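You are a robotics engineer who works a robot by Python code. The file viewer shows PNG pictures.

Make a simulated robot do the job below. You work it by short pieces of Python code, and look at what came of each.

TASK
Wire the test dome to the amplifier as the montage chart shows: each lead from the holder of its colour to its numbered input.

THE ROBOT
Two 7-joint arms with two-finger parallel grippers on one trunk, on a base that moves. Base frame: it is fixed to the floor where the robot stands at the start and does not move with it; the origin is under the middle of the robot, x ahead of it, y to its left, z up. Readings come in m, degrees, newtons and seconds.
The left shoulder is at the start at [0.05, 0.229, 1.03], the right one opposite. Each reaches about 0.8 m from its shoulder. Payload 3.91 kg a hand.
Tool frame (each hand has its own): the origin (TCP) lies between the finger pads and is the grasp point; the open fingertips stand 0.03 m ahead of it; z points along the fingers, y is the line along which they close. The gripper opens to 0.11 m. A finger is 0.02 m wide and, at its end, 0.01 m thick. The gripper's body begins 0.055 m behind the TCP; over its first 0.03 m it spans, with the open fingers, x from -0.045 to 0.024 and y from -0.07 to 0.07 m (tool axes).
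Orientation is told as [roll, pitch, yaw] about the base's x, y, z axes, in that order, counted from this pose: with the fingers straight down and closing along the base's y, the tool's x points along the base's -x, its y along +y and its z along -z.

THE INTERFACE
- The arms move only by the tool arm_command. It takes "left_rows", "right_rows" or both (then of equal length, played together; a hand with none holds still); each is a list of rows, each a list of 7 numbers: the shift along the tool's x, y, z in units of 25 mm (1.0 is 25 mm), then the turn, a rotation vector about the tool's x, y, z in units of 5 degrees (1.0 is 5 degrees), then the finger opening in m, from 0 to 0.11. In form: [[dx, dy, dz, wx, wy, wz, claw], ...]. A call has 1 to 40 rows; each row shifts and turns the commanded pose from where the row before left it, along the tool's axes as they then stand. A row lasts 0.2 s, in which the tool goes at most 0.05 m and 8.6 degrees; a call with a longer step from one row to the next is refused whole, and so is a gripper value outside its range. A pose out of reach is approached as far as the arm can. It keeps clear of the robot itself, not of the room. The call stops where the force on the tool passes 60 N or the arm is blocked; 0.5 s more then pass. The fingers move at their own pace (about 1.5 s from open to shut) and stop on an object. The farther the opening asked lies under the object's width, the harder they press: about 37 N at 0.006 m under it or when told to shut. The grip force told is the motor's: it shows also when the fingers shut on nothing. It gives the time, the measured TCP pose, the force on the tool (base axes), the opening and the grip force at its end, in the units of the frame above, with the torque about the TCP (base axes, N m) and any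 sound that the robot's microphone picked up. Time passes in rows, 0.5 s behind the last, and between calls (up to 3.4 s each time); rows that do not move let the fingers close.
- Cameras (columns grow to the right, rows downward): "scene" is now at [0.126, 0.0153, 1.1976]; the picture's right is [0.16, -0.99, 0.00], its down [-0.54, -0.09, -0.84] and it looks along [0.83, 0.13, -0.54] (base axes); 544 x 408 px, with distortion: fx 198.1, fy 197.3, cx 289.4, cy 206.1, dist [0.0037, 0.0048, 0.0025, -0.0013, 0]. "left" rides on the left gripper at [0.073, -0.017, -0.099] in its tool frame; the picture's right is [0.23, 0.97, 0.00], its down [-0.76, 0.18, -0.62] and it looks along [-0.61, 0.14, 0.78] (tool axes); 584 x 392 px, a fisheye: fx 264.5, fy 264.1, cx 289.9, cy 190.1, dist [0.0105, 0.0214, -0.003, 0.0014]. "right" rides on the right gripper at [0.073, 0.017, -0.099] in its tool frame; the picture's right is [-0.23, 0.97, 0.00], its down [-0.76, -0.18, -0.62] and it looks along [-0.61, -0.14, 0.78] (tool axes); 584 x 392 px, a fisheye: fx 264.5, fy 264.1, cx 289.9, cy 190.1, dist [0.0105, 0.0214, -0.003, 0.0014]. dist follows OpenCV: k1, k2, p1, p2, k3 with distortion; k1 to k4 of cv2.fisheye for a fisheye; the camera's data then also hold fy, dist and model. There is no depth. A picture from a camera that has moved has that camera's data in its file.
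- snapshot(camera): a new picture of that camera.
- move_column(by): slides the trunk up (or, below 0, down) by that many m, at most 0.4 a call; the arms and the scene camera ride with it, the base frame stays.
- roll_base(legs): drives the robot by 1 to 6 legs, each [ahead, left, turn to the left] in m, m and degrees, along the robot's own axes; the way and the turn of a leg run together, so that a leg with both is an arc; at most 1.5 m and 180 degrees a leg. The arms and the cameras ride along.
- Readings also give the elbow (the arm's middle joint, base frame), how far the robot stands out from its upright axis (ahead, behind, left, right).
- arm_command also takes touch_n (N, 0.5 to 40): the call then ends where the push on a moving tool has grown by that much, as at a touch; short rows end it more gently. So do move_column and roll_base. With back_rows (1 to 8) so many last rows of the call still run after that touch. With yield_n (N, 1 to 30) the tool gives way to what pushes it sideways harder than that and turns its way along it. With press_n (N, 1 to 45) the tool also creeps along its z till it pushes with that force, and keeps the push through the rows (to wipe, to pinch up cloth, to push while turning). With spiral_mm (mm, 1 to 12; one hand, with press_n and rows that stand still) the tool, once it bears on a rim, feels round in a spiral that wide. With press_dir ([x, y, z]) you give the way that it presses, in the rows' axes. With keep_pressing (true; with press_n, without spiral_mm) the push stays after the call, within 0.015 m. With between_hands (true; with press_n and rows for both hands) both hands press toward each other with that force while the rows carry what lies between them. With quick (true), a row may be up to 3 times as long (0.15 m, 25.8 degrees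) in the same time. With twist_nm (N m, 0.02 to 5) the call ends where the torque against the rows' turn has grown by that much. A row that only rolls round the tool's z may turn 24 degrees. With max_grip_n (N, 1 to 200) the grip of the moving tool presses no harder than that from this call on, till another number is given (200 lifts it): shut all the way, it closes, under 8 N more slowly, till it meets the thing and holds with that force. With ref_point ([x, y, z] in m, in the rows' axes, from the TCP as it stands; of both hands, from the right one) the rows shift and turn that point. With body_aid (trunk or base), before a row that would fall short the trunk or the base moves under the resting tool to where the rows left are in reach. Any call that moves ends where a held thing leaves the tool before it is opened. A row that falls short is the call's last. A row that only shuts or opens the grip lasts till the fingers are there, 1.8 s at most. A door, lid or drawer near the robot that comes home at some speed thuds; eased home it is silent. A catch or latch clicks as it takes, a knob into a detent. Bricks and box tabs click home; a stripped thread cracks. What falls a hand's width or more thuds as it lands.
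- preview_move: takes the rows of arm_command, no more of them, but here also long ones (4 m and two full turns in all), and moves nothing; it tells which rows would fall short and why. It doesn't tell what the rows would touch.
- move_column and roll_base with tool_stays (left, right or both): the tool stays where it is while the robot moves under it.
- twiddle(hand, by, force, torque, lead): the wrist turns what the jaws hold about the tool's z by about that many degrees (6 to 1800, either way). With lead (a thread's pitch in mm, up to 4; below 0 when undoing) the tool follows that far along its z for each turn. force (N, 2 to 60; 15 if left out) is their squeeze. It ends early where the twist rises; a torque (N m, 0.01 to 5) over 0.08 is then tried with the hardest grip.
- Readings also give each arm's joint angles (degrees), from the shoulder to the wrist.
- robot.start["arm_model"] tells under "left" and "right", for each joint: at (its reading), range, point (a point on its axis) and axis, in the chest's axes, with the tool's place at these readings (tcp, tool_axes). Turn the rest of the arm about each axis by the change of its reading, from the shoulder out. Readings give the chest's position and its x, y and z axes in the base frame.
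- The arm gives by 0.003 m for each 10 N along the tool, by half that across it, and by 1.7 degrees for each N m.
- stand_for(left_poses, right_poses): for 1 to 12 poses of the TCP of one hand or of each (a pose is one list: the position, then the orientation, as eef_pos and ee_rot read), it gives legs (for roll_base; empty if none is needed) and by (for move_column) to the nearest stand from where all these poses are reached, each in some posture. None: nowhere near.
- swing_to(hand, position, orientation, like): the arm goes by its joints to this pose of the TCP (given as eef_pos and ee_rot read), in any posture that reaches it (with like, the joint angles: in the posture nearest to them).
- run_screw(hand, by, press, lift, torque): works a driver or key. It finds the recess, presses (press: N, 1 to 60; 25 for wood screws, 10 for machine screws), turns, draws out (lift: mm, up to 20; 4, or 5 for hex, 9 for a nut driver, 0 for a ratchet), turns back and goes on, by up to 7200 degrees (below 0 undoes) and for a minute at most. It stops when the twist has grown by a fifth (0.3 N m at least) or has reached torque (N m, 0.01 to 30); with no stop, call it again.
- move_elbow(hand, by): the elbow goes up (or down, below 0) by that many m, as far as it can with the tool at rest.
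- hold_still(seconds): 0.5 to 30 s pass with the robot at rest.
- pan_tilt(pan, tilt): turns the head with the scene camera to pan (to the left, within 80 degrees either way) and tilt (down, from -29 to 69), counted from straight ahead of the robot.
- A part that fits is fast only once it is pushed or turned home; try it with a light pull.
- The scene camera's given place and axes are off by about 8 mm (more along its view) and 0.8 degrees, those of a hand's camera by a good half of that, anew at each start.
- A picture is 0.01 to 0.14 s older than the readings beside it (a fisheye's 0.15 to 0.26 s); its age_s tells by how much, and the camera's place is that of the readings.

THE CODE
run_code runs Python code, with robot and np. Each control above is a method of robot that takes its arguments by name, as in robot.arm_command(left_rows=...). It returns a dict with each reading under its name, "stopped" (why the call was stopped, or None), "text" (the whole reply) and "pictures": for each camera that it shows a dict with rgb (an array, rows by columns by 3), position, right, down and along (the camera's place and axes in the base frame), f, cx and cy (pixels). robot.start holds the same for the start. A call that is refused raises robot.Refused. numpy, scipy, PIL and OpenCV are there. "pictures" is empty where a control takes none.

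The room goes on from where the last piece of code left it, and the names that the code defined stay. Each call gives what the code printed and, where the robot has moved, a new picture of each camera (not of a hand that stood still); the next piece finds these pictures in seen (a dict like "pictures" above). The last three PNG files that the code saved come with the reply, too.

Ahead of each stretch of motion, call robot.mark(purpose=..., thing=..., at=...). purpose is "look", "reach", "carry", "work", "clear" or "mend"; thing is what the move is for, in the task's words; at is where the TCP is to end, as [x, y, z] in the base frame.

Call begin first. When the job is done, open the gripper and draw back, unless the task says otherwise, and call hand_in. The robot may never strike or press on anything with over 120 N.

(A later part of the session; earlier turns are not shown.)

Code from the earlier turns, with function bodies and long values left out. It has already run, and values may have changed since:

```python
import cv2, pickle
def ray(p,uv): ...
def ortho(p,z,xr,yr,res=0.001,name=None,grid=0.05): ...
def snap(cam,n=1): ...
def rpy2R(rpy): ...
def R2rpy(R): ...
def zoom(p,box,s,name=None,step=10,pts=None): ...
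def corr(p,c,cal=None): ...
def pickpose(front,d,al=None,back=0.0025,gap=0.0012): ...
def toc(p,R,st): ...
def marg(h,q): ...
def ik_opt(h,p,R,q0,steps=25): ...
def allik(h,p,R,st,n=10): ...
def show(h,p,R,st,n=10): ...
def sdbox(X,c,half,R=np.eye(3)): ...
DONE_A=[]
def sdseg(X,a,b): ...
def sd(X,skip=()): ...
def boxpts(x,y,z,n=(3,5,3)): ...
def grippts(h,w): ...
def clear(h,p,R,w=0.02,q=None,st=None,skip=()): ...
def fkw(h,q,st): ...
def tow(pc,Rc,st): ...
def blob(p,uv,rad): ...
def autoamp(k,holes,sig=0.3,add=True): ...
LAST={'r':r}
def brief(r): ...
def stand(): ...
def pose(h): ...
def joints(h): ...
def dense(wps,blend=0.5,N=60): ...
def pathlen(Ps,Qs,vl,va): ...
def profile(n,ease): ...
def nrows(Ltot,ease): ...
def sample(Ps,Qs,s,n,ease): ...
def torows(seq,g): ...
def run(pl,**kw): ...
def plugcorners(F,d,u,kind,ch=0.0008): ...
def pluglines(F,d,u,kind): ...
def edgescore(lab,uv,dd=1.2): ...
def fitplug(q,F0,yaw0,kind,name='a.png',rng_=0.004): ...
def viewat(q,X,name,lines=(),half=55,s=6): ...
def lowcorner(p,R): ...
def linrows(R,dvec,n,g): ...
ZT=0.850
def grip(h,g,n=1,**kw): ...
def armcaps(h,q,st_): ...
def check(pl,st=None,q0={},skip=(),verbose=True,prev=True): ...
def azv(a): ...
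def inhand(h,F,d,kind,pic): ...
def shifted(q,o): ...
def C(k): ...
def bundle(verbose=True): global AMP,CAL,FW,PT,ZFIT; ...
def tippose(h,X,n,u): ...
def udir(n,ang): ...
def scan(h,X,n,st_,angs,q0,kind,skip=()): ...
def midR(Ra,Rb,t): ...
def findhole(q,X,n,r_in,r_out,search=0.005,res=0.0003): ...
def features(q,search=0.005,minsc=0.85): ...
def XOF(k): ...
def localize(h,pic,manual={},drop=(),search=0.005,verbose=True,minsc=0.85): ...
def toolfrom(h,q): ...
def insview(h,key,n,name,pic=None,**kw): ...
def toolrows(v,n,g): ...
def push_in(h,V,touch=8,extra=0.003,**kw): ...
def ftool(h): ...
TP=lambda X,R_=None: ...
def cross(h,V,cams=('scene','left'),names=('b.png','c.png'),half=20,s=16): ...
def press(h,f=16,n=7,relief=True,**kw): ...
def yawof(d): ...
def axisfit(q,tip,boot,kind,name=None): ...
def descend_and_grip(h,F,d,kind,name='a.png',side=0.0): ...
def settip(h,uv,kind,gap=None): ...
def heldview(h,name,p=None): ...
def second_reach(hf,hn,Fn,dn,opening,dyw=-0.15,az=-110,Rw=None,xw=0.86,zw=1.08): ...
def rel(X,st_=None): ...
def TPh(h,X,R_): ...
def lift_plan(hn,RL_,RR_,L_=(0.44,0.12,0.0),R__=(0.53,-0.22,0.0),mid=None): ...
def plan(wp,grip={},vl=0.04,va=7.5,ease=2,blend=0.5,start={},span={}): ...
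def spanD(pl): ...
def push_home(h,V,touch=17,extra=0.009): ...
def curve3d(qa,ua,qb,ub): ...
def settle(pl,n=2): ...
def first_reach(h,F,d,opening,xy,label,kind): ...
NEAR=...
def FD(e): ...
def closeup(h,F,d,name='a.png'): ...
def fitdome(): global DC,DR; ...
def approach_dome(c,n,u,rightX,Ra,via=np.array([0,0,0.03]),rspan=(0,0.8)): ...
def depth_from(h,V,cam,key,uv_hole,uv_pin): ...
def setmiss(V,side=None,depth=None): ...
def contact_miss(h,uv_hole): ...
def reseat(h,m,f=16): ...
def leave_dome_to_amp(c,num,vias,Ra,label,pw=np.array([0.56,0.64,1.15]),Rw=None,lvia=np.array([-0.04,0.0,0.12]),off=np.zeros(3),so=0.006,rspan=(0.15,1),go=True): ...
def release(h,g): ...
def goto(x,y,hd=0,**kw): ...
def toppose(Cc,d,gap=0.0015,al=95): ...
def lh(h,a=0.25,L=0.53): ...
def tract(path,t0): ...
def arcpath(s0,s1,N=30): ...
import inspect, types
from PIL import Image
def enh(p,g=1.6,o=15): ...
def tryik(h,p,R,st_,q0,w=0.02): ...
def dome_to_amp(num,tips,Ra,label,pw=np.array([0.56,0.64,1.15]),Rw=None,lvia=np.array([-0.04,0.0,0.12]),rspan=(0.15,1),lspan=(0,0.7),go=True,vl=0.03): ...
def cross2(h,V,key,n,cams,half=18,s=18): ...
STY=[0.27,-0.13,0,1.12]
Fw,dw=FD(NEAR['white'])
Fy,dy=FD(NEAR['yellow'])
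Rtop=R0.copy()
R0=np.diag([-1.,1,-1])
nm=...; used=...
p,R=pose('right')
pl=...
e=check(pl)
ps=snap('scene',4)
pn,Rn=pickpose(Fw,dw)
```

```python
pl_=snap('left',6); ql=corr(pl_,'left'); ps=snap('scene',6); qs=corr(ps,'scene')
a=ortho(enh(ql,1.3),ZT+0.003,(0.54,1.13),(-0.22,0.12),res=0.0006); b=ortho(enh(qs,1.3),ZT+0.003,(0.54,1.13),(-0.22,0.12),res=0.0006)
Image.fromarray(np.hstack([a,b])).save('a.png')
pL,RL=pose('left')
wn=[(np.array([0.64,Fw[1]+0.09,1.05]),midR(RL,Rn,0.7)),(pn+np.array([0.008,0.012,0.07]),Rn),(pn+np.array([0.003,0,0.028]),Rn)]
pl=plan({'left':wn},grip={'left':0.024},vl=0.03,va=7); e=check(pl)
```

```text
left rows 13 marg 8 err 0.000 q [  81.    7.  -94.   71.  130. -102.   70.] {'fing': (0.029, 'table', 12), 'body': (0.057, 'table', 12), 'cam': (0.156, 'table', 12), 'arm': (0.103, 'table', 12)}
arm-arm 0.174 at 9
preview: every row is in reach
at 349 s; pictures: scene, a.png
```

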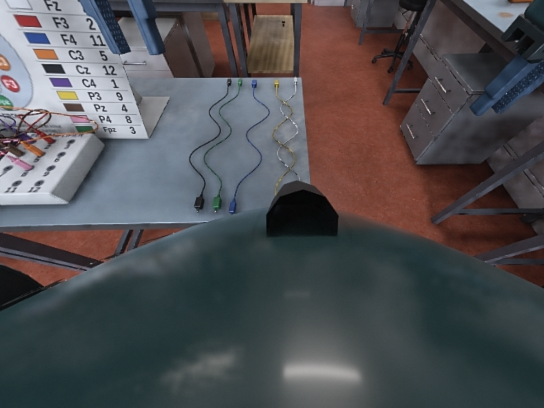

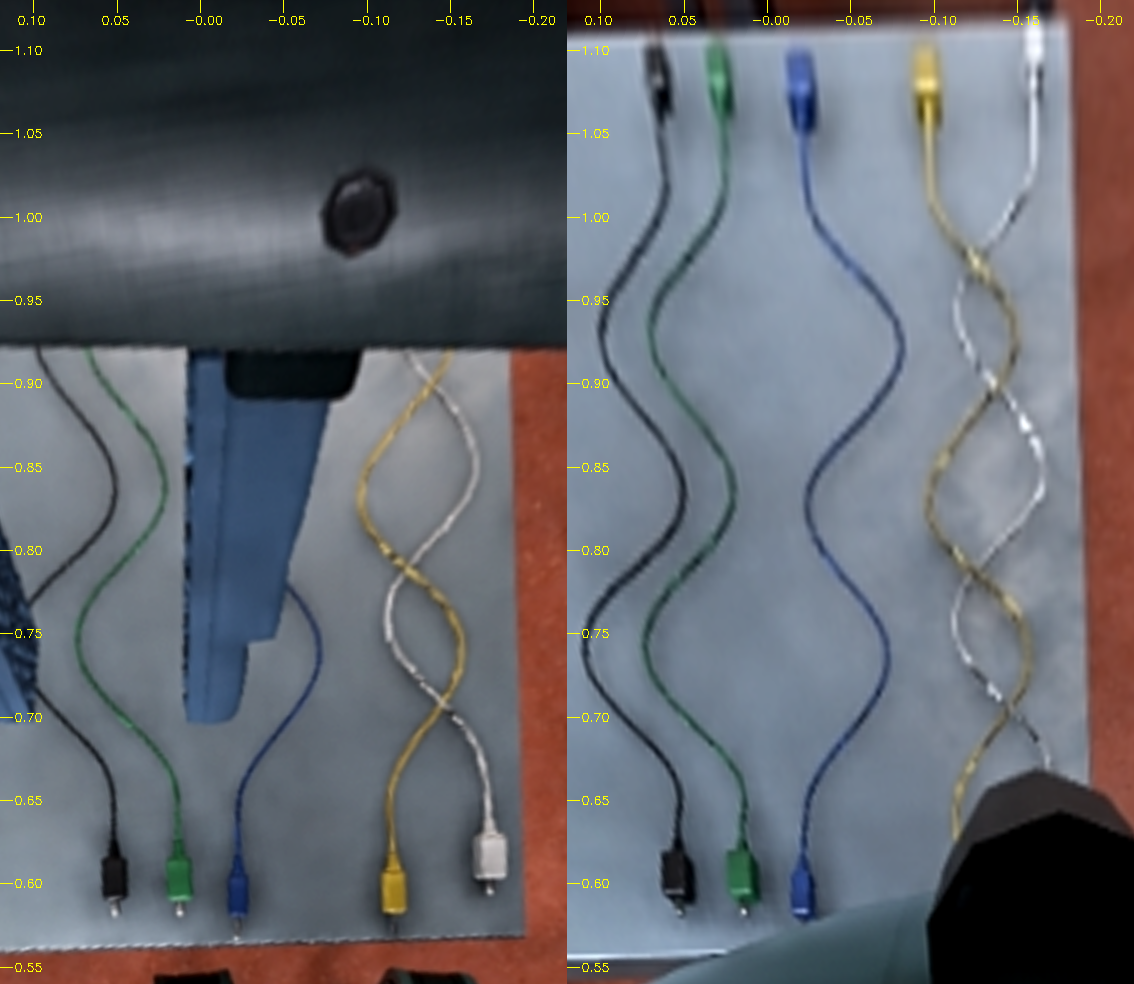

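```python
robot.mark(purpose="reach",thing="white lead's electrode",at=pn.round(3).tolist())
r=run(settle(pl,1)); pic=closeup('left',Fw,dw)
```

```text
t=352.4 stopped=None base=[0.2771, -0.148, 0.3] chest=[0.2786, -0.1482, 1.1173]
 left pos=[0.6308, -0.1685, 0.9051] rot=[-0.1, 50.2, 2.8] F=[1.0, 0.5, -0.6] M=[-0.01, 0.01, 0.02] w=0.0243 g=0.0 q=[91, 5, -109, 71, 142, -95, 62]
 right pos=[0.6628, -0.4406, 1.0712] rot=[0.0, -4.9, 10.0] F=[-0.3, -0.4, -1.0] M=[0.03, 0.01, 0.0] w=0.0238 g=0.1 q=[135, 67, -114, 117, 110, -94, 38]
  >left joints allow a turn about the tool's z of: [250.0, -120.0]
at 352 s; pictures: scene, left, a.png
```

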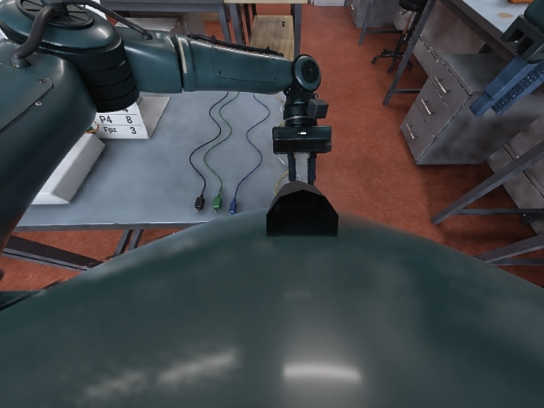

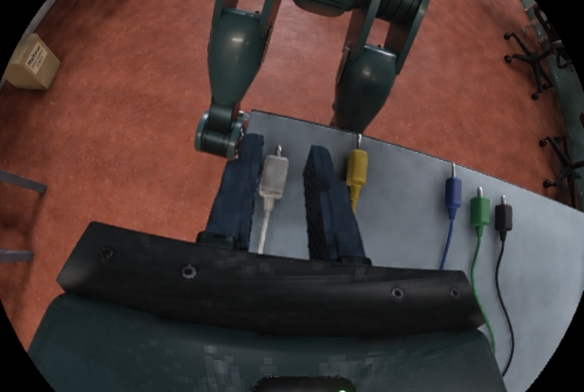

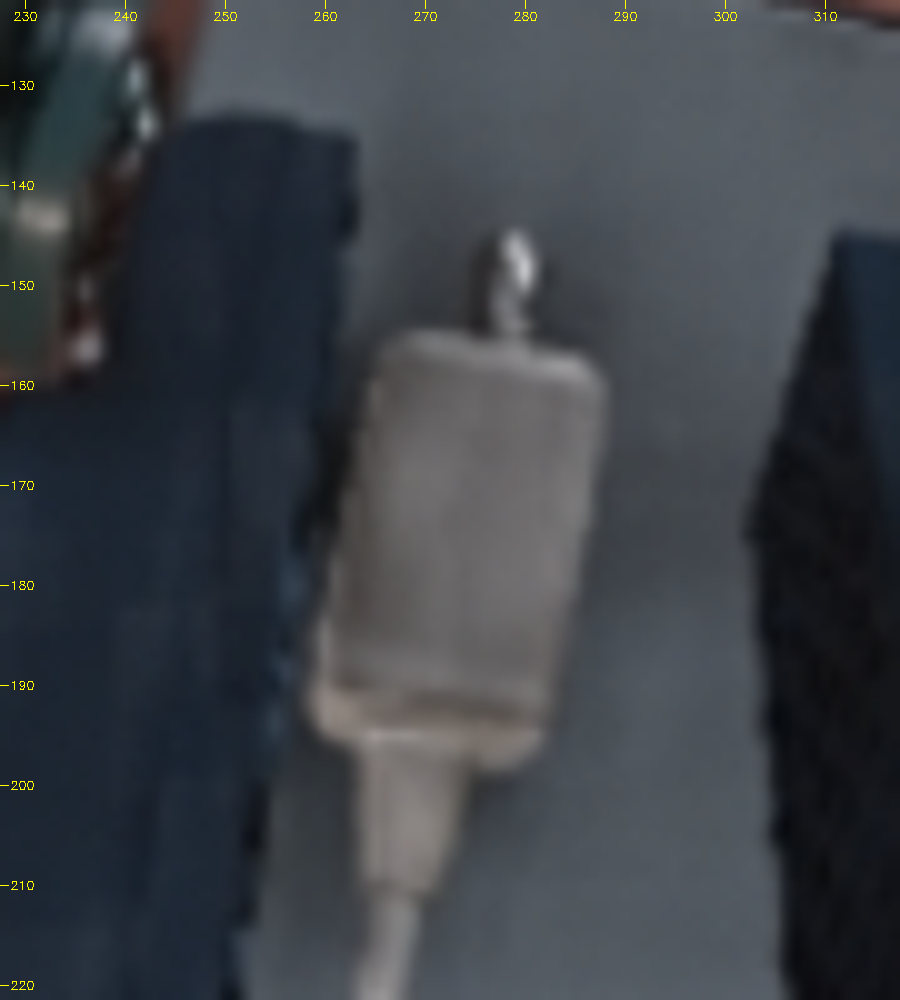

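```python
q=corr(pic,'left'); Fn,dn=axisfit(q,(279.2,144.3),(267.2,211),'thick')
zoom(enh(q,1.4,5),(335,120,395,220),9,'b.png')
descend_and_grip('left',Fn,dn,'thick')
```

```text
plug front [ 0.6012 -0.1707  0.857 ] yaw -178.5 len 0.0451
t=356.0 stopped=None base=[0.2771, -0.148, 0.3] chest=[0.2787, -0.1482, 1.1169]
 left pos=[0.6354, -0.1709, 0.8782] rot=[-0.1, 49.8, 1.9] F=[0.2, 1.1, -0.1] M=[0.0, -0.02, 0.01] w=0.0243 g=0.1 q=[88, 3, -110, 67, 140, -95, 60]
 right pos=[0.6629, -0.4407, 1.0709] rot=[0.0, -4.9, 10.0] F=[0.0, -0.2, -0.8] M=[-0.03, -0.01, -0.01] w=0.0238 g=0.1 q=[135, 67, -114, 116, 110, -94, 38]
  >left joints allow a turn about the tool's z of: [240.0, -120.0]
  >a touch in row 12; it went on from row 15
low corner z 0.8506
t=357.2 stopped=None base=[0.2771, -0.148, 0.3] chest=[0.2787, -0.1482, 1.1169]
 left pos=[0.6354, -0.1708, 0.8785] rot=[-0.1, 49.8, 1.9] F=[-0.8, 0.4, 1.5] M=[0.01, 0.02, -0.02] w=0.0138 g=36.5 q=[88, 3, -110, 67, 140, -95, 60]
 right pos=[0.6628, -0.4407, 1.071] rot=[0.0, -4.9, 10.0] F=[0.4, -0.6, -0.1] M=[0.02, -0.04, 0.06] w=0.0238 g=0.0 q=[135, 67, -114, 116, 110, -94, 38]
  >left joints allow a turn about the tool's z of: [240.0, -120.0]
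left tip [0.0099 0.0001 0.0466] front [0.0035 0.0001 0.039 ]
at 357 s; pictures: scene, left, b.png, a.png
```

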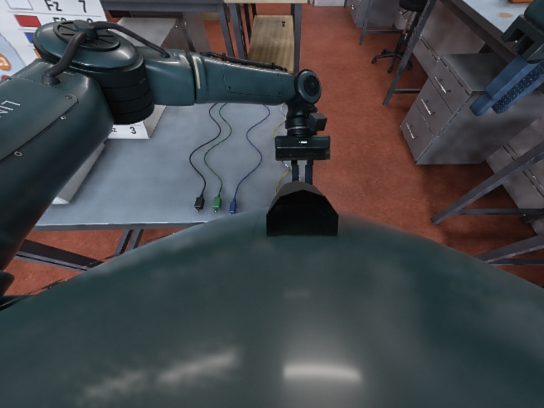

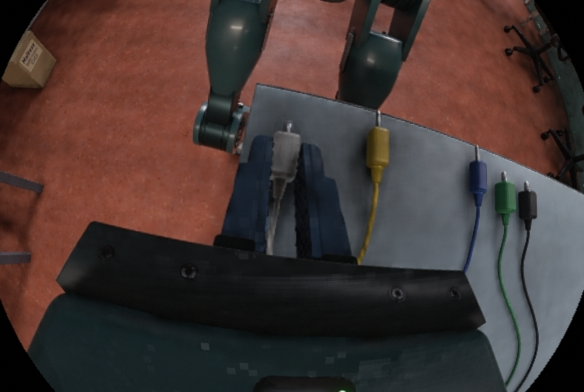

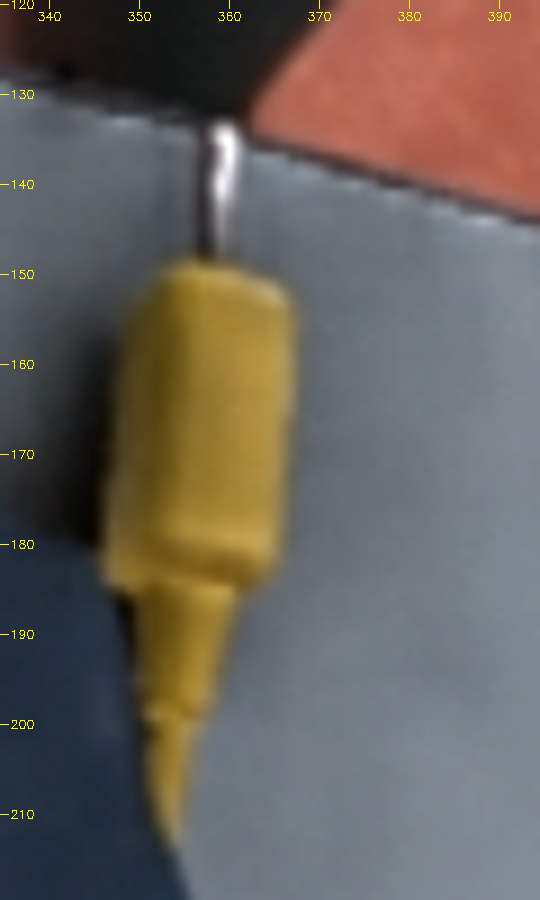

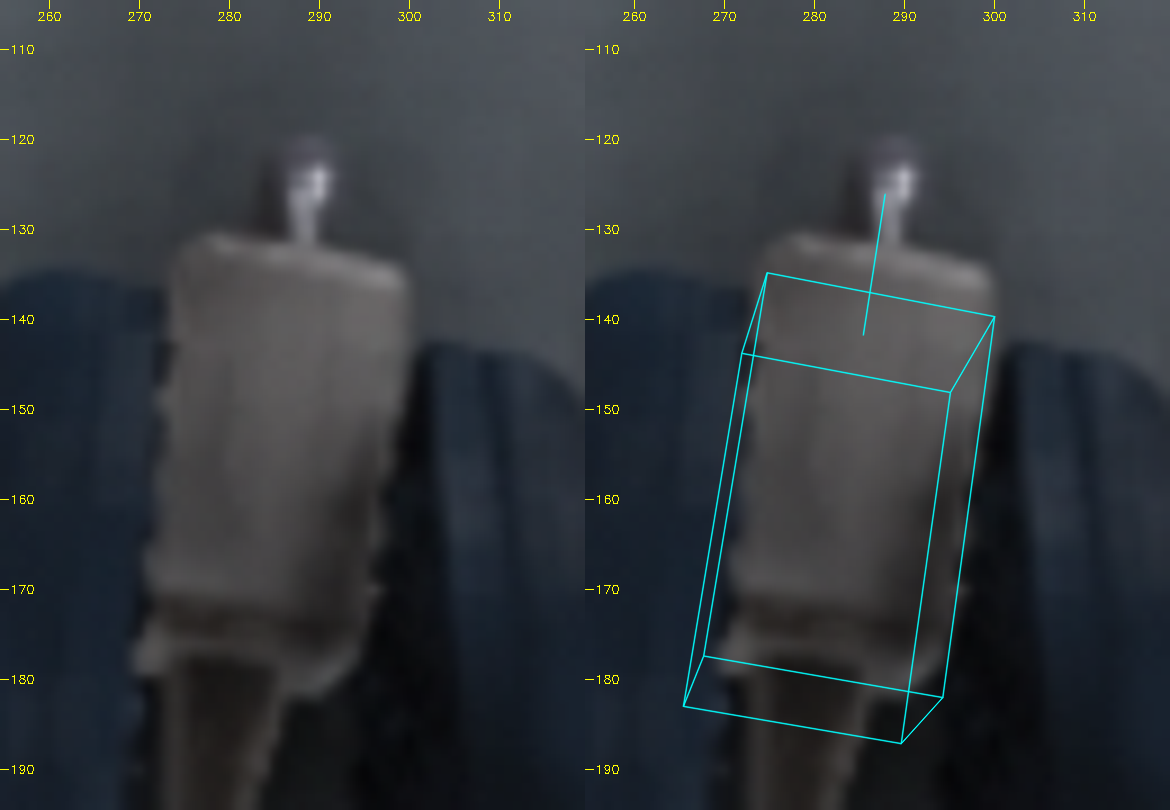

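```python
settip('left',(289.3,119.7),'thick')
Fy,dy=axisfit(q,(359.6,133),(354,199),'slim'); Cy=Fy-dy*0.012
pg,Rg=toppose(Cy,dy,al=95); pL,RL=pose('left'); pR,RR=pose('right')
R1=rpy2R([0,42,-10])
wl=[(pL+[0.005,0.005,0.055],RL),(np.array([0.66,-0.08,0.965]),midR(RL,R1,0.5)),(np.array([0.70,0.02,0.965]),R1)]
wr=[(np.array([0.60,-0.22,1.0]),midR(RR,Rg,0.7)),(pg+[0,-0.01,0.07],Rg),(pg+[0,0,0.028],Rg)]
pl=plan({'left':wl,'right':wr},grip={'right':0.026},vl=0.028,va=7,span={'left':(0,0.65),'right':(0.15,1)}); e=check(pl)
```

```text
left tip [0.0127 0.0004 0.0499] front [0.0062 0.0004 0.0422]
plug front [ 0.5801 -0.1145  0.8555] yaw -178.2 len 0.0500
left rows 19 marg 5 err 0.000 q [ 103.   25. -113.   76.  131. -110.   38.] {'fing': (0.008, 'table', 0), 'body': (0.036, 'table', 0), 'cam': (0.135, 'table', 0), 'arm': (0.082, 'table', 0)}
right rows 19 marg 15 err 0.000 q [ 100.    8. -102.  116.   90.  -78.  106.] {'fing': (0.029, 'table', 18), 'body': (0.113, 'table', 18), 'cam': (0.147, 'table', 18), 'arm': (0.16, 'table', 18)}
arm-arm 0.079 at 18
preview: every row is in reach
at 357 s; pictures: scene
```

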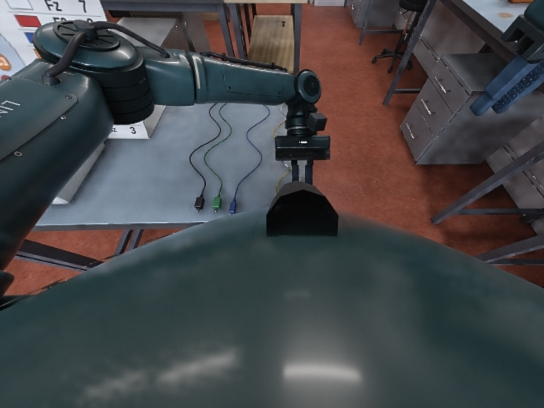

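```python
robot.mark(purpose="reach",thing="yellow lead's plug",at=pg.round(3).tolist())
r=run(settle(pl,1)); pic=closeup('right',Fy,dy)
```

```text
t=361.5 stopped=None base=[0.2771, -0.148, 0.3] chest=[0.2787, -0.1483, 1.117]
 left pos=[0.7019, 0.0193, 0.9652] rot=[0.2, 42.1, -10.0] F=[-0.3, -0.9, 0.4] M=[-0.03, 0.01, -0.02] w=0.0138 g=36.9 q=[102, 24, -113, 76, 131, -110, 38]
 right pos=[0.5888, -0.1116, 0.9099] rot=[0.1, -5.0, 2.0] F=[-0.8, 1.3, -0.4] M=[-0.03, -0.01, -0.01] w=0.0257 g=0.1 q=[116, 3, -115, 116, 101, -60, 104]
  >left joints allow a turn about the tool's z of: [210.0, -150.0]
  >right joints allow a turn about the tool's z of: [70.0, -270.0]
at 362 s; pictures: scene, right, left, a.png
```

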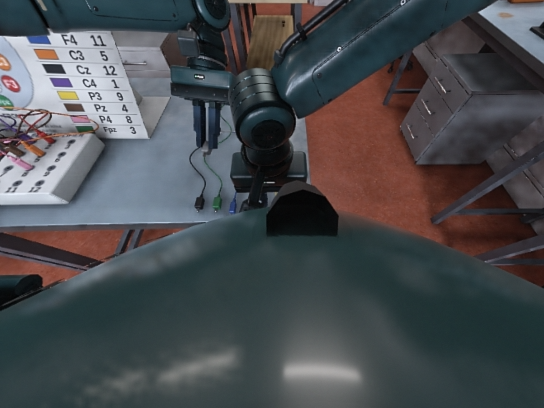

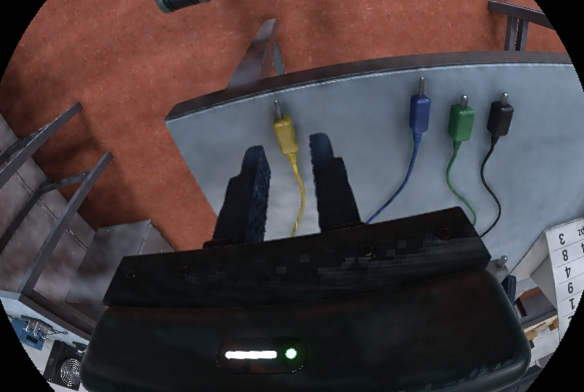

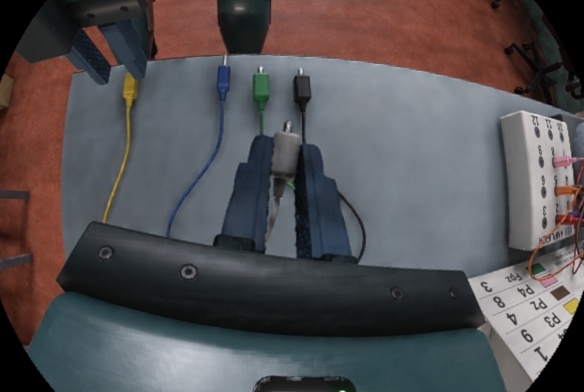

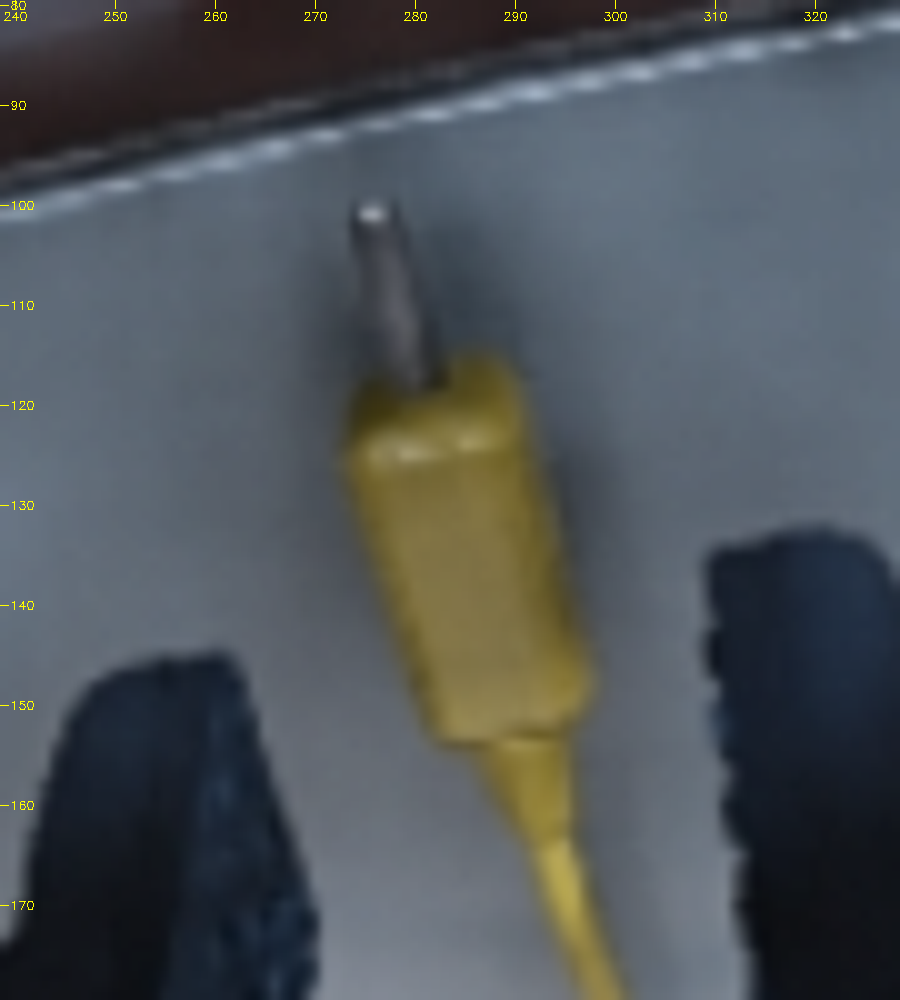

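```python
Fy,dy=axisfit(corr(pic,'right'),(275.7,100),(293.3,163.5),'slim'); Cy=Fy-dy*0.012
pg,Rg=toppose(Cy,dy,gap=0.003,al=95)
r=run(plan({'right':[(pg,Rg)]},vl=0.009,ease=1),touch_n=3)
r=grip('right',0.0,2); ZTOPR=pose('right')[0][2]; print(ZTOPR)
```

```text
plug front [ 0.5835 -0.1145  0.8555] yaw -178.1 len 0.0502
t=363.1 stopped=None base=[0.2771, -0.148, 0.3] chest=[0.2787, -0.1481, 1.117]
 left pos=[0.7019, 0.0194, 0.9652] rot=[0.2, 42.1, -10.0] F=[-0.1, -0.5, 0.0] M=[-0.01, 0.0, -0.01] w=0.0138 g=36.7 q=[102, 24, -113, 76, 131, -110, 38]
 right pos=[0.5904, -0.1148, 0.8845] rot=[0.0, -5.0, 1.7] F=[0.4, -0.3, 0.3] M=[0.0, -0.03, -0.02] w=0.0257 g=0.1 q=[114, 2, -118, 115, 97, -58, 106]
  >right joints allow a turn about the tool's z of: [90.0, -270.0]
t=364.1 stopped=None base=[0.2771, -0.148, 0.3] chest=[0.2787, -0.1482, 1.117]
 left pos=[0.7019, 0.0193, 0.9652] rot=[0.2, 42.1, -10.0] F=[0.7, 0.1, 0.2] M=[-0.01, -0.01, 0.02] w=0.0138 g=37.2 q=[102, 24, -113, 76, 131, -110, 38]
 right pos=[0.5904, -0.115, 0.8844] rot=[0.0, -5.0, 1.7] F=[-1.0, -0.2, -0.2] M=[0.0, 0.01, 0.01] w=0.0108 g=37.2 q=[114, 2, -118, 115, 97, -58, 106]
  >right joints allow a turn about the tool's z of: [90.0, -270.0]
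0.8853082615204663
at 364 s; pictures: scene, right
```

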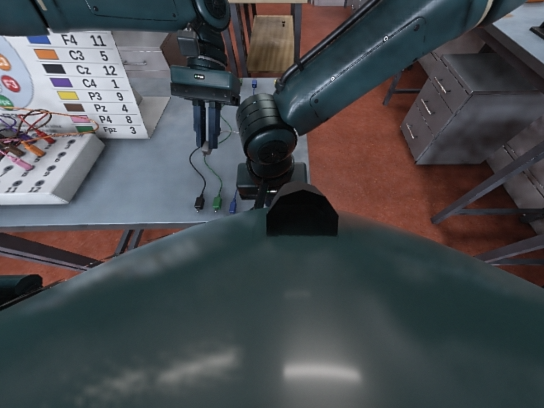

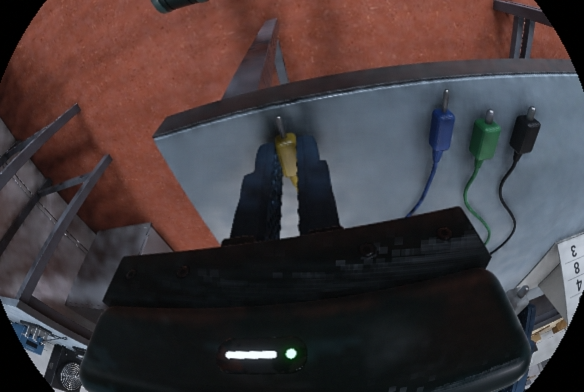

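```python
pL,RL=pose('left'); pR,RR=pose('right')
wl=[(np.array([0.68,0.02,1.10]),rpy2R([0,15,-10])),(np.array([0.72,0.03,1.30]),rpy2R([0,-22,-10])),(np.array([0.76,0.04,1.43]),rpy2R([0,-40,-10])),(np.array([0.76,0.11,1.445]),rpy2R([0,-42,-10]))]
wr=[(pR+[0.01,-0.01,0.06],RR),(np.array([0.64,-0.24,1.10]),rpy2R([0,-15,8])),(np.array([0.70,-0.28,1.30]),rpy2R([0,-35,10])),(np.array([0.76,-0.31,1.43]),rpy2R([0,-52,10])),(np.array([0.76,-0.50,1.445]),rpy2R([0,-55,5]))]
pl=plan({'left':wl,'right':wr},vl=0.028,va=7); e=check(pl)
print(np.array([np.r_[a[0],b[0]] for a,b in zip(pl['seq']['left'],pl['seq']['right'])]).round(2)[::2])
```

```text
left rows 31 marg 5 err 0.000 q [ 144.   31.  -84.   53.   98. -103.   17.] {'fing': (0.092, 'table', 0), 'body': (0.133, 'table', 0), 'cam': (0.225, 'table', 0), 'arm': (0.184, 'table', 0)}
right rows 31 marg 18 err 0.000 q [140.  47. -75.  66.  86. -97.  16.] {'fing': (0.013, 'table', 0), 'body': (0.097, 'table', 0), 'cam': (0.131, 'table', 0), 'arm': (0.144, 'table', 0)}
arm-arm 0.063 at 3
preview: every row is in reach
[[ 0.7   0.02  0.96  0.59 -0.12  0.89]
 [ 0.7   0.02  0.98  0.6  -0.12  0.91]
 [ 0.69  0.02  1.02  0.61 -0.14  0.96]
 [ 0.69  0.02  1.06  0.62 -0.17  1.01]
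 [ 0.68  0.02  1.09  0.63 -0.2   1.05]
 [ 0.69  0.02  1.13  0.64 -0.23  1.09]
 [ 0.69  0.02  1.17  0.65 -0.25  1.14]
 [ 0.7   0.03  1.2   0.67 -0.26  1.19]
 [ 0.71  0.03  1.24  0.68 -0.27  1.25]
 [ 0.72  0.03  1.28  0.7  -0.28  1.3 ]
 [ 0.72  0.03  1.31  0.72 -0.29  1.35]
 [ 0.74  0.03  1.35  0.74 -0.3   1.39]
 [ 0.75  0.04  1.39  0.76 -0.34  1.43]
 [ 0.76  0.04  1.42  0.76 -0.39  1.44]
 [ 0.76  0.07  1.44  0.76 -0.45  1.44]
 [ 0.76  0.1   1.44  0.76 -0.49  1.44]]
at 364 s; pictures: scene
```

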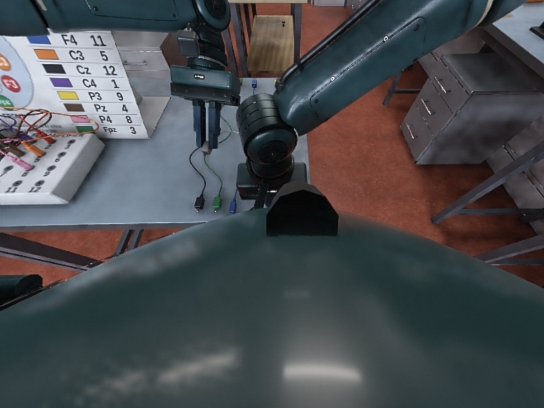

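```python
wr[0]=(pR+[0.005,-0.035,0.055],RR); wr[1]=(np.array([0.63,-0.255,1.08]),rpy2R([0,-15,8]))
pl=plan({'left':wl,'right':wr},vl=0.028,va=7,span={'left':(0.08,1)}); e=check(pl)
robot.mark(purpose="work",thing="white and yellow leads, pulled out of their twist",at=wr[-1][0].tolist())
r=run(settle(pl,2))
ps=snap('scene',4); zoom(enh(ps,1.3,5),(140,0,460,200),4.5,'a.png')
```

```text
left rows 31 marg 5 err 0.000 q [ 144.   31.  -84.   53.   98. -103.   17.] {'fing': (0.086, 'table', 0), 'body': (0.125, 'table', 0), 'cam': (0.218, 'table', 0), 'arm': (0.176, 'table', 0)}
right rows 31 marg 18 err 0.000 q [141.  47. -77.  66.  87. -97.  16.] {'fing': (0.012, 'table', 0), 'body': (0.096, 'table', 0), 'cam': (0.13, 'table', 0), 'arm': (0.142, 'table', 0)}
arm-arm 0.078 at 0
preview: every row is in reach
t=370.8 stopped=None base=[0.2771, -0.148, 0.3] chest=[0.2788, -0.1483, 1.1171]
 left pos=[0.7606, 0.1123, 1.4455] rot=[-0.3, -42.1, -9.9] F=[0.0, 0.2, -0.1] M=[0.0, -0.03, 0.03] w=0.0138 g=37.5 q=[147, 31, -92, 53, 104, -100, 16]
 right pos=[0.759, -0.498, 1.4449] rot=[-0.2, -55.2, 5.3] F=[0.3, -0.7, 0.3] M=[-0.02, -0.01, -0.01] w=0.0108 g=37.3 q=[152, 48, -97, 67, 98, -89, 16]
  >left joints allow a turn about the tool's z of: [190.0, -160.0]
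  >right joints allow a turn about the tool's z of: [160.0, -180.0]
at 371 s; pictures: scene, right, left, a.png
```

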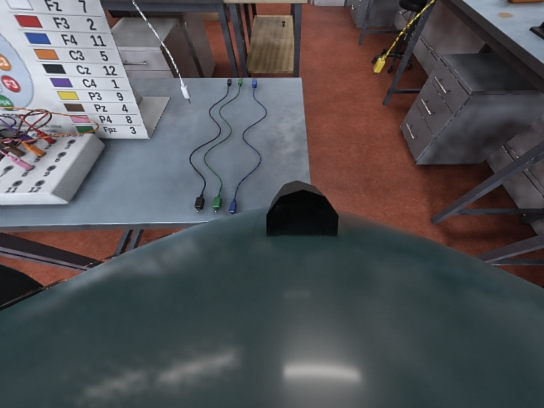

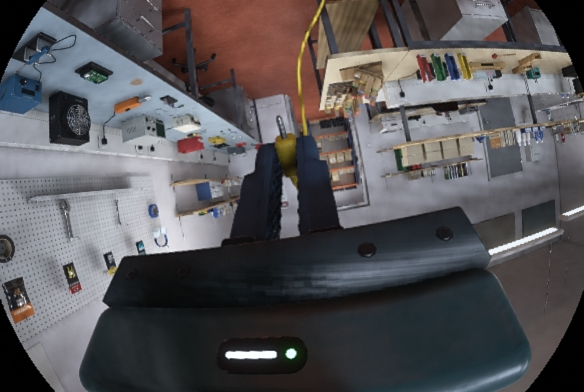

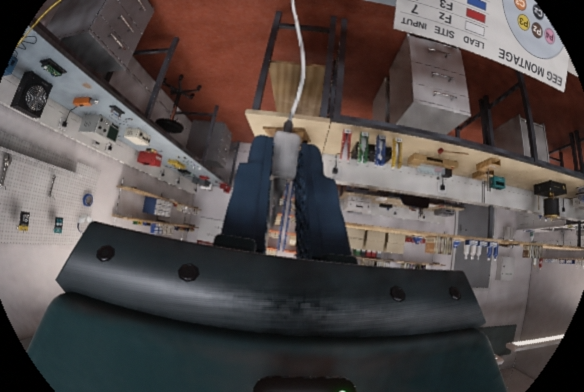

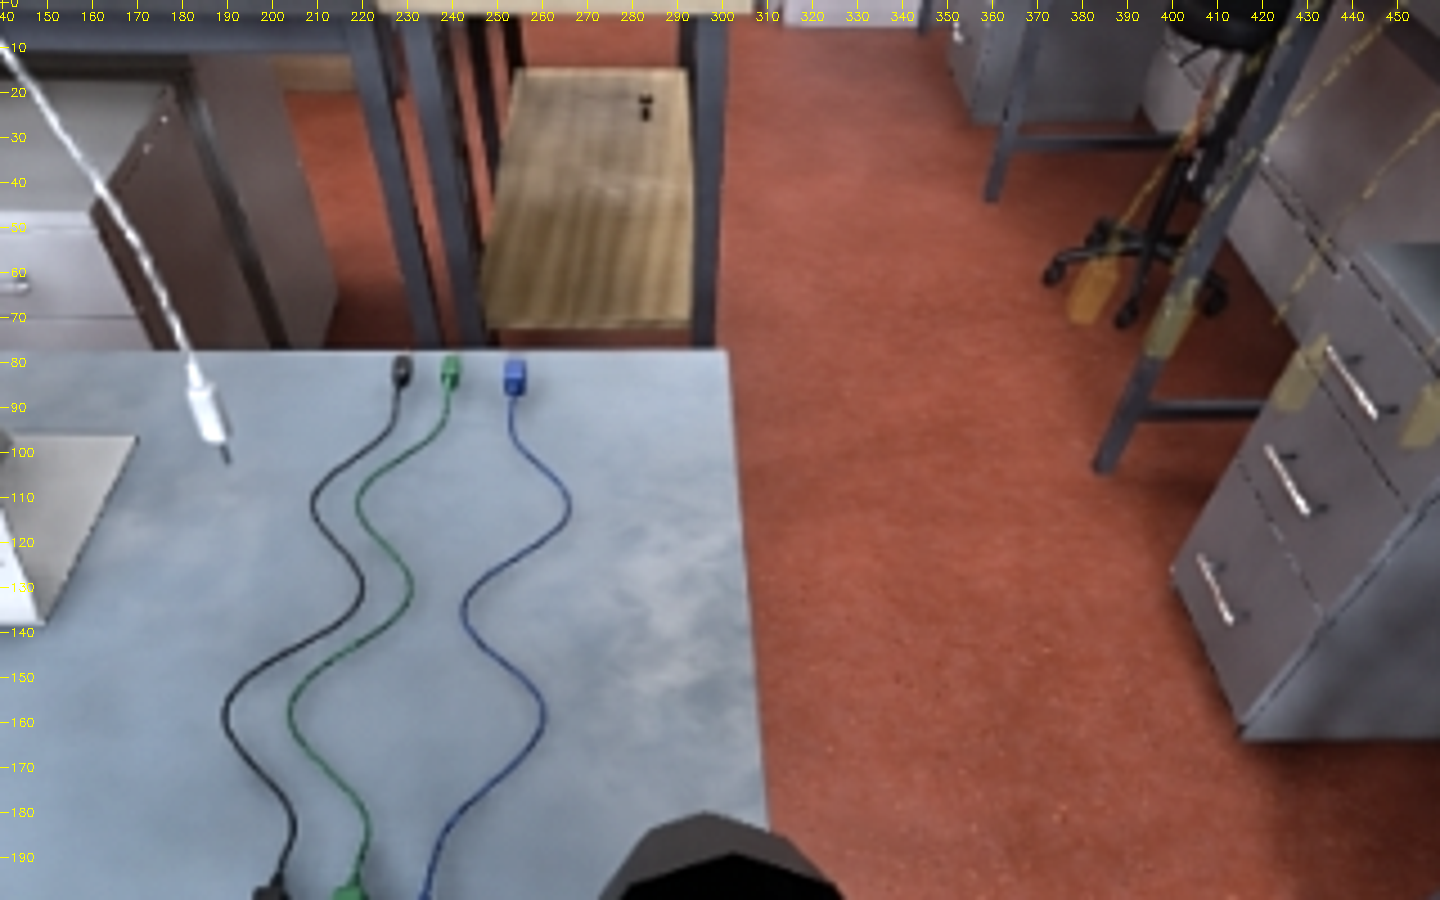

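```python
ims=[snap('scene',1) for i in range(6)]
Image.fromarray(np.vstack([zoom(enh(p_,1.3,5),(140,40,540,130),3) for p_ in ims[::2]])).save('a.png')
qs=corr(ims[-1],'scene'); o=qs['position']
for uv,y in (((190,102),0.11),):
    dr=ray(qs,uv)
    for yy in (y-0.02,y,y+0.02): print((o+dr*(yy-o[1])/dr[1]).round(3))
```

```text
[0.823 0.09  0.947]
[0.861 0.11  0.922]
[0.898 0.13  0.898]
at 376 s; pictures: a.png
```

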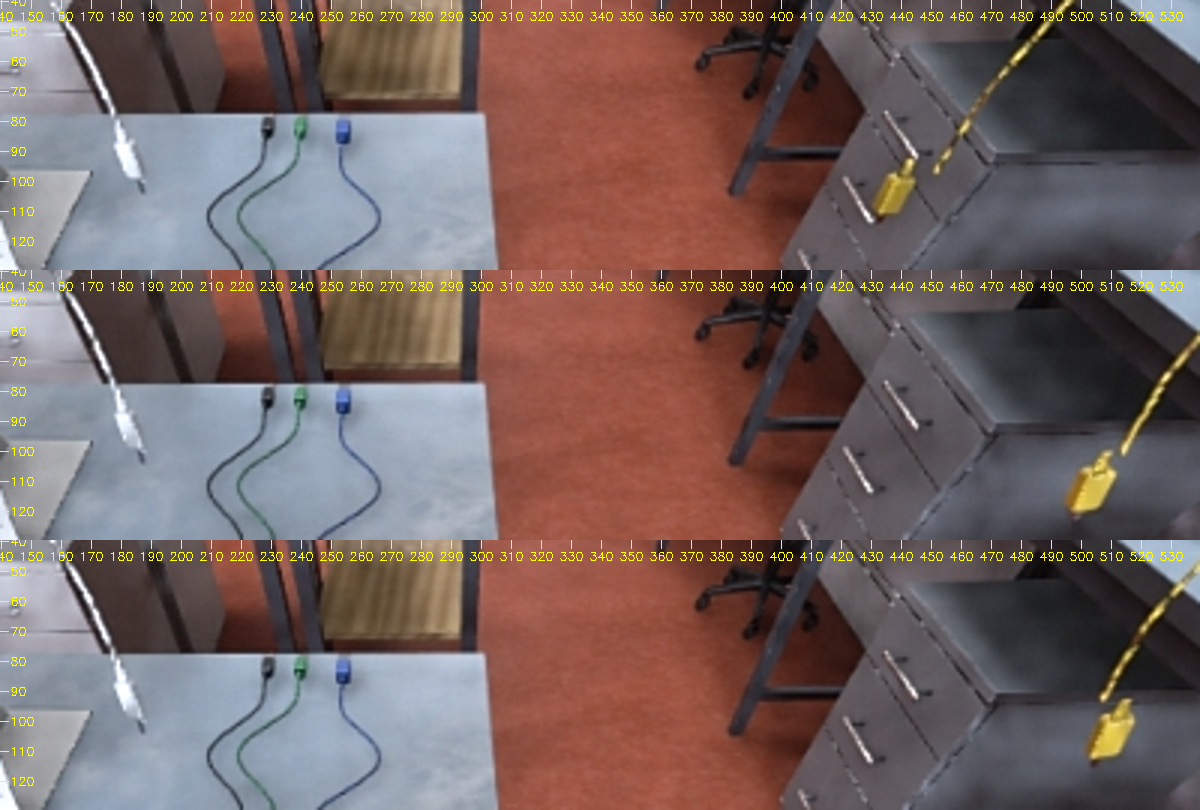

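```python
def yel(p_):
    im=p_['rgb'].astype(int); m=(im[...,0]>130)&(im[...,1]>110)&(im[...,2]<0.55*im[...,1]); m[:,:330]=0; m[:60]=0; m[180:]=0
    m=cv2.erode(m.astype(np.uint8),np.ones((3,3),np.uint8)); v,u_=np.nonzero(m); return (u_.mean(),v.mean()) if len(v) else (np.nan,np.nan)
r=robot.hold_still(seconds=10); LAST['r']=r
print(np.round([yel(snap('scene',1)) for i in range(14)],0).tolist())
```

```text
[[447.0, 92.0], [nan, nan], [420.0, 86.0], [415.0, 83.0], [414.0, 88.0], [nan, nan], [432.0, 99.0], [447.0, 106.0], [464.0, 107.0], [476.0, 105.0], [480.0, 102.0], [476.0, 99.0], [467.0, 94.0], [451.0, 92.0]]
at 391 s; pictures: scene
```

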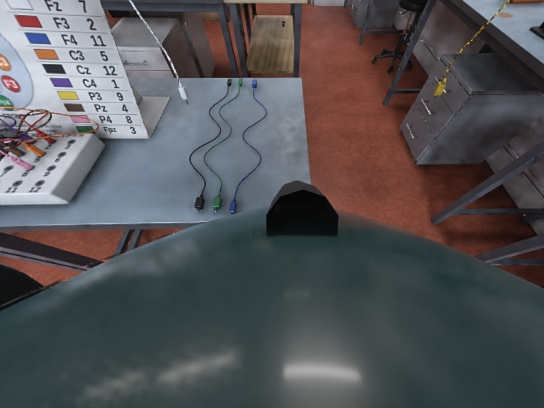

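```python
r=robot.hold_still(seconds=30); LAST['r']=r
uv=np.array([yel(snap('scene',1)) for i in range(14)]); print(uv.round(0).tolist())
m_=np.nanmean(uv,0); qs=corr(snap('scene',1),'scene'); dr=ray(qs,m_); o=qs['position']
for yy in (-0.51,-0.49,-0.47): print((o+dr*(yy-o[1])/dr[1]).round(3))
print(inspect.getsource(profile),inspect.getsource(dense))
```

```text
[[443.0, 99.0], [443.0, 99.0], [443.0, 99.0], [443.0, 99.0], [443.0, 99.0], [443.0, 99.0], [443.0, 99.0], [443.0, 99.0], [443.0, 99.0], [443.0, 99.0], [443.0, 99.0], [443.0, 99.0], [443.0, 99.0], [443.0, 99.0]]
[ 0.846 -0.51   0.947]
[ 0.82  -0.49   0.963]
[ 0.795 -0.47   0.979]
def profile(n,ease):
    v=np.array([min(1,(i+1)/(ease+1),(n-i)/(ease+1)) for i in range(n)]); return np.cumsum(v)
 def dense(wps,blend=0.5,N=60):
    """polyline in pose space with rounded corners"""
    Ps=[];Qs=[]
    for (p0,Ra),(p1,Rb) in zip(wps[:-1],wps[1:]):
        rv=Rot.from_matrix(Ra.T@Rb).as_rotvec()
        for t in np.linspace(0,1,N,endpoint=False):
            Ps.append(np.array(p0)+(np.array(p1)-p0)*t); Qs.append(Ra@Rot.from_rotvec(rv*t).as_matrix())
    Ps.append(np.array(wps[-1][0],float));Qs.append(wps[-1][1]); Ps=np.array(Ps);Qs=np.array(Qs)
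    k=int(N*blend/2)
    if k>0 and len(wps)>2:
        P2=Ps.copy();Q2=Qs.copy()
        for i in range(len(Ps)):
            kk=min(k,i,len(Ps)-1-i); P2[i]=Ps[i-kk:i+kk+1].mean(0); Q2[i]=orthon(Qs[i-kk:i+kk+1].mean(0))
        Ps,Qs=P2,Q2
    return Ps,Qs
at 425 s; pictures: scene
```

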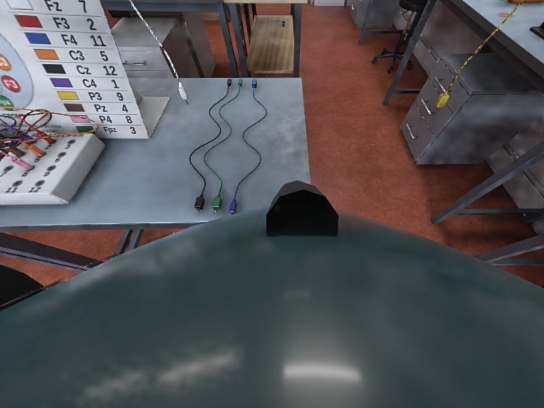

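```python
def pend(seq,off,w=4.6):
    P=np.array([a for a,b in seq]); t=np.arange(len(P))*0.2; tt=np.arange(0,t[-1],0.005); X=np.c_[[np.interp(tt,t,P[:,i]) for i in range(3)]].T+off
    x=X[0,:2].copy(); v=np.zeros(2)
    for k in range(len(tt)):
        v+=w*w*(X[k,:2]-x)*0.005; x+=v*0.005
        if X[k,2]<ZT: return np.r_[tt[k],x,v,X[k,:2]].round(3)
Rh=lambda p_,y_=0: rpy2R([0,p_,y_])
wr=[(np.array([0.90,-0.25,1.43]),Rh(-56,8)),(np.array([0.945,-0.12,1.41]),Rh(-57,10)),(np.array([0.905,-0.112,1.345]),Rh(-52,6)),(np.array([0.76,-0.112,1.275]),Rh(-34,2)),(np.array([0.60,-0.112,1.215]),Rh(-15,0))]
wl=[(np.array([0.845,0.165,1.41]),Rh(-42,-5)),(np.array([0.815,0.168,1.345]),Rh(-36,-3)),(np.array([0.70,0.162,1.29]),Rh(-18,0)),(np.array([0.56,0.155,1.235]),Rh(5,0))]
pl=plan({'left':wl,'right':wr},vl=0.026,va=6,ease=6,blend=0.8,span={'left':(0.25,1)}); e=check(pl)
print(pend(pl['seq']['right'],[0.07,0,-0.505]),pend(pl['seq']['left'],[0.09,-0.005,-0.515]))
```

```text
left rows 38 marg 1 err 0.012 q [ 169.   57. -127.  106.  140. -114.   46.] {'fing': (0.248, 'chart', 20), 'body': (0.324, 'chart', 22), 'cam': (0.367, 'chart', 19), 'arm': (0.298, 'table', 0)}
right rows 38 marg 6 err 0.028 q [138.  10. -86.  94. 123. -97.  88.] {'fing': (0.333, 'table', 37), 'body': (0.391, 'chart', 22), 'cam': (0.426, 'chart', 21), 'arm': (0.334, 'table', 20)}
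arm-arm 0.093 at 37
preview: left hand would fall short: row 38 (row 38: joint 1, 6 at its end (1 is at the shoulder); short by 0.004 m and 1.0 degrees; another posture of the arm reaches the last pose; with body_aid the robot looks for a place from which the rows are in reach)
right hand would fall short: row 17, 18, 19, 36, 37, 38 (row 17: the arm is stretched; short by 0.027 m and 0.0 degrees; another posture of the arm reaches the last pose; with body_aid the robot looks for a place from which the rows are in reach)
[ 4.35   0.992 -0.094 -0.117 -0.018  0.976 -0.114] [ 3.905  0.931  0.17  -0.076 -0.002  0.913  0.162]
at 425 s; pictures: scene
```

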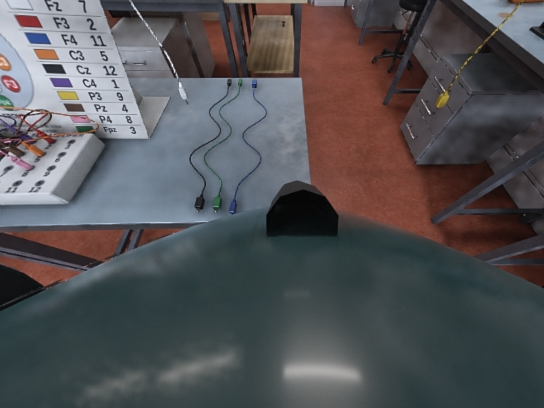

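```python
ST2=[0.29,0.09,0,1.117]
pL,RL=pose('left'); pR,RR=pose('right')
qL=tryik('left',pL,RL,ST2,joints('left')); pR2,RR2=tow(*toc(pR,RR,stand()),ST2)
def layplan(start={}):
    wr=[(np.array([0.93,-0.135,1.425]),Rh(-62,3)),(np.array([0.985,-0.118,1.385]),Rh(-62,0)),(np.array([0.93,-0.115,1.33]),Rh(-52,0)),(np.array([0.77,-0.115,1.265]),Rh(-36,0)),(np.array([0.61,-0.115,1.20]),Rh(-22,0))]
    wl=[(np.array([0.835,0.165,1.41]),Rh(-44,-10)),(np.array([0.81,0.168,1.345]),Rh(-38,-10)),(np.array([0.70,0.162,1.285]),Rh(-22,-12)),(np.array([0.57,0.155,1.225]),Rh(-5,-15))]
    return plan({'left':wl,'right':wr},vl=0.028,va=6,ease=5,blend=0.7,span={'left':(0.15,1)},start=start)
pl=layplan({'right':(pR2,RR2)}); e=check(pl,st=ST2,q0={'left':qL})
print(pend(pl['seq']['right'],[0.07,0,-0.505]),pend(pl['seq']['left'],[0.09,-0.005,-0.515]))
```

```text
left [0.761 0.111 1.446] [ -0. -42. -10.] [ 145.    1.  -82.   41.   98. -101.   35.] 0.000 0.0 m 14.0 {'fing': (0.364, 'chart'), 'body': (0.427, 'chart'), 'cam': (0.47, 'chart'), 'arm': (0.288, 'amp')}
left rows 30 marg 12 err 0.000 q [ 137.   28.  -82.  106.  135. -102.   72.] {'fing': (0.249, 'chart', 14), 'body': (0.319, 'chart', 17), 'cam': (0.365, 'chart', 13), 'arm': (0.276, 'hred', 26)}
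right rows 30 marg 11 err 0.000 q [ 138.   56.  -85.  123.  117. -104.   71.] {'fing': (0.318, 'table', 29), 'body': (0.371, 'chart', 14), 'cam': (0.391, 'chart', 13), 'arm': (0.289, 'table', 12)}
arm-arm 0.107 at 29
[ 2.73   1.066 -0.11  -0.031 -0.009  1.025 -0.116] [ 2.665  0.926  0.171 -0.078 -0.011  0.907  0.162]
at 425 s; pictures: none, as the robot has not moved
```

```python
robot.mark(purpose="carry",thing="yellow lead, laid in the free lane",at=[0.6,-0.115,0.885])
r=goto(0.29,0.09,0,tool_stays='left')
ims=[snap('scene',1) for i in range(7)]
Image.fromarray(np.vstack([zoom(enh(p_,1.3,5),(230,50,530,140),4) for p_ in ims[::3]])).save('a.png')
```

```text
t=430.1 stopped=None base=[0.2933, 0.0954, -0.0] chest=[0.2908, 0.0947, 1.1179]
 left pos=[0.76, 0.1177, 1.4458] rot=[-0.5, -42.1, -9.5] F=[-0.5, -0.5, -0.4] M=[0.0, 0.0, 0.0] w=0.0138 g=37.2 q=[148, 2, -91, 42, 107, -98, 35]
 right pos=[0.7698, -0.258, 1.4446] rot=[-0.1, -55.2, 5.1] F=[0.5, 0.7, -0.4] M=[-0.01, -0.02, -0.05] w=0.0108 g=36.8 q=[152, 48, -97, 67, 98, -89, 16]
at 431 s; pictures: scene, right, left, a.png
```

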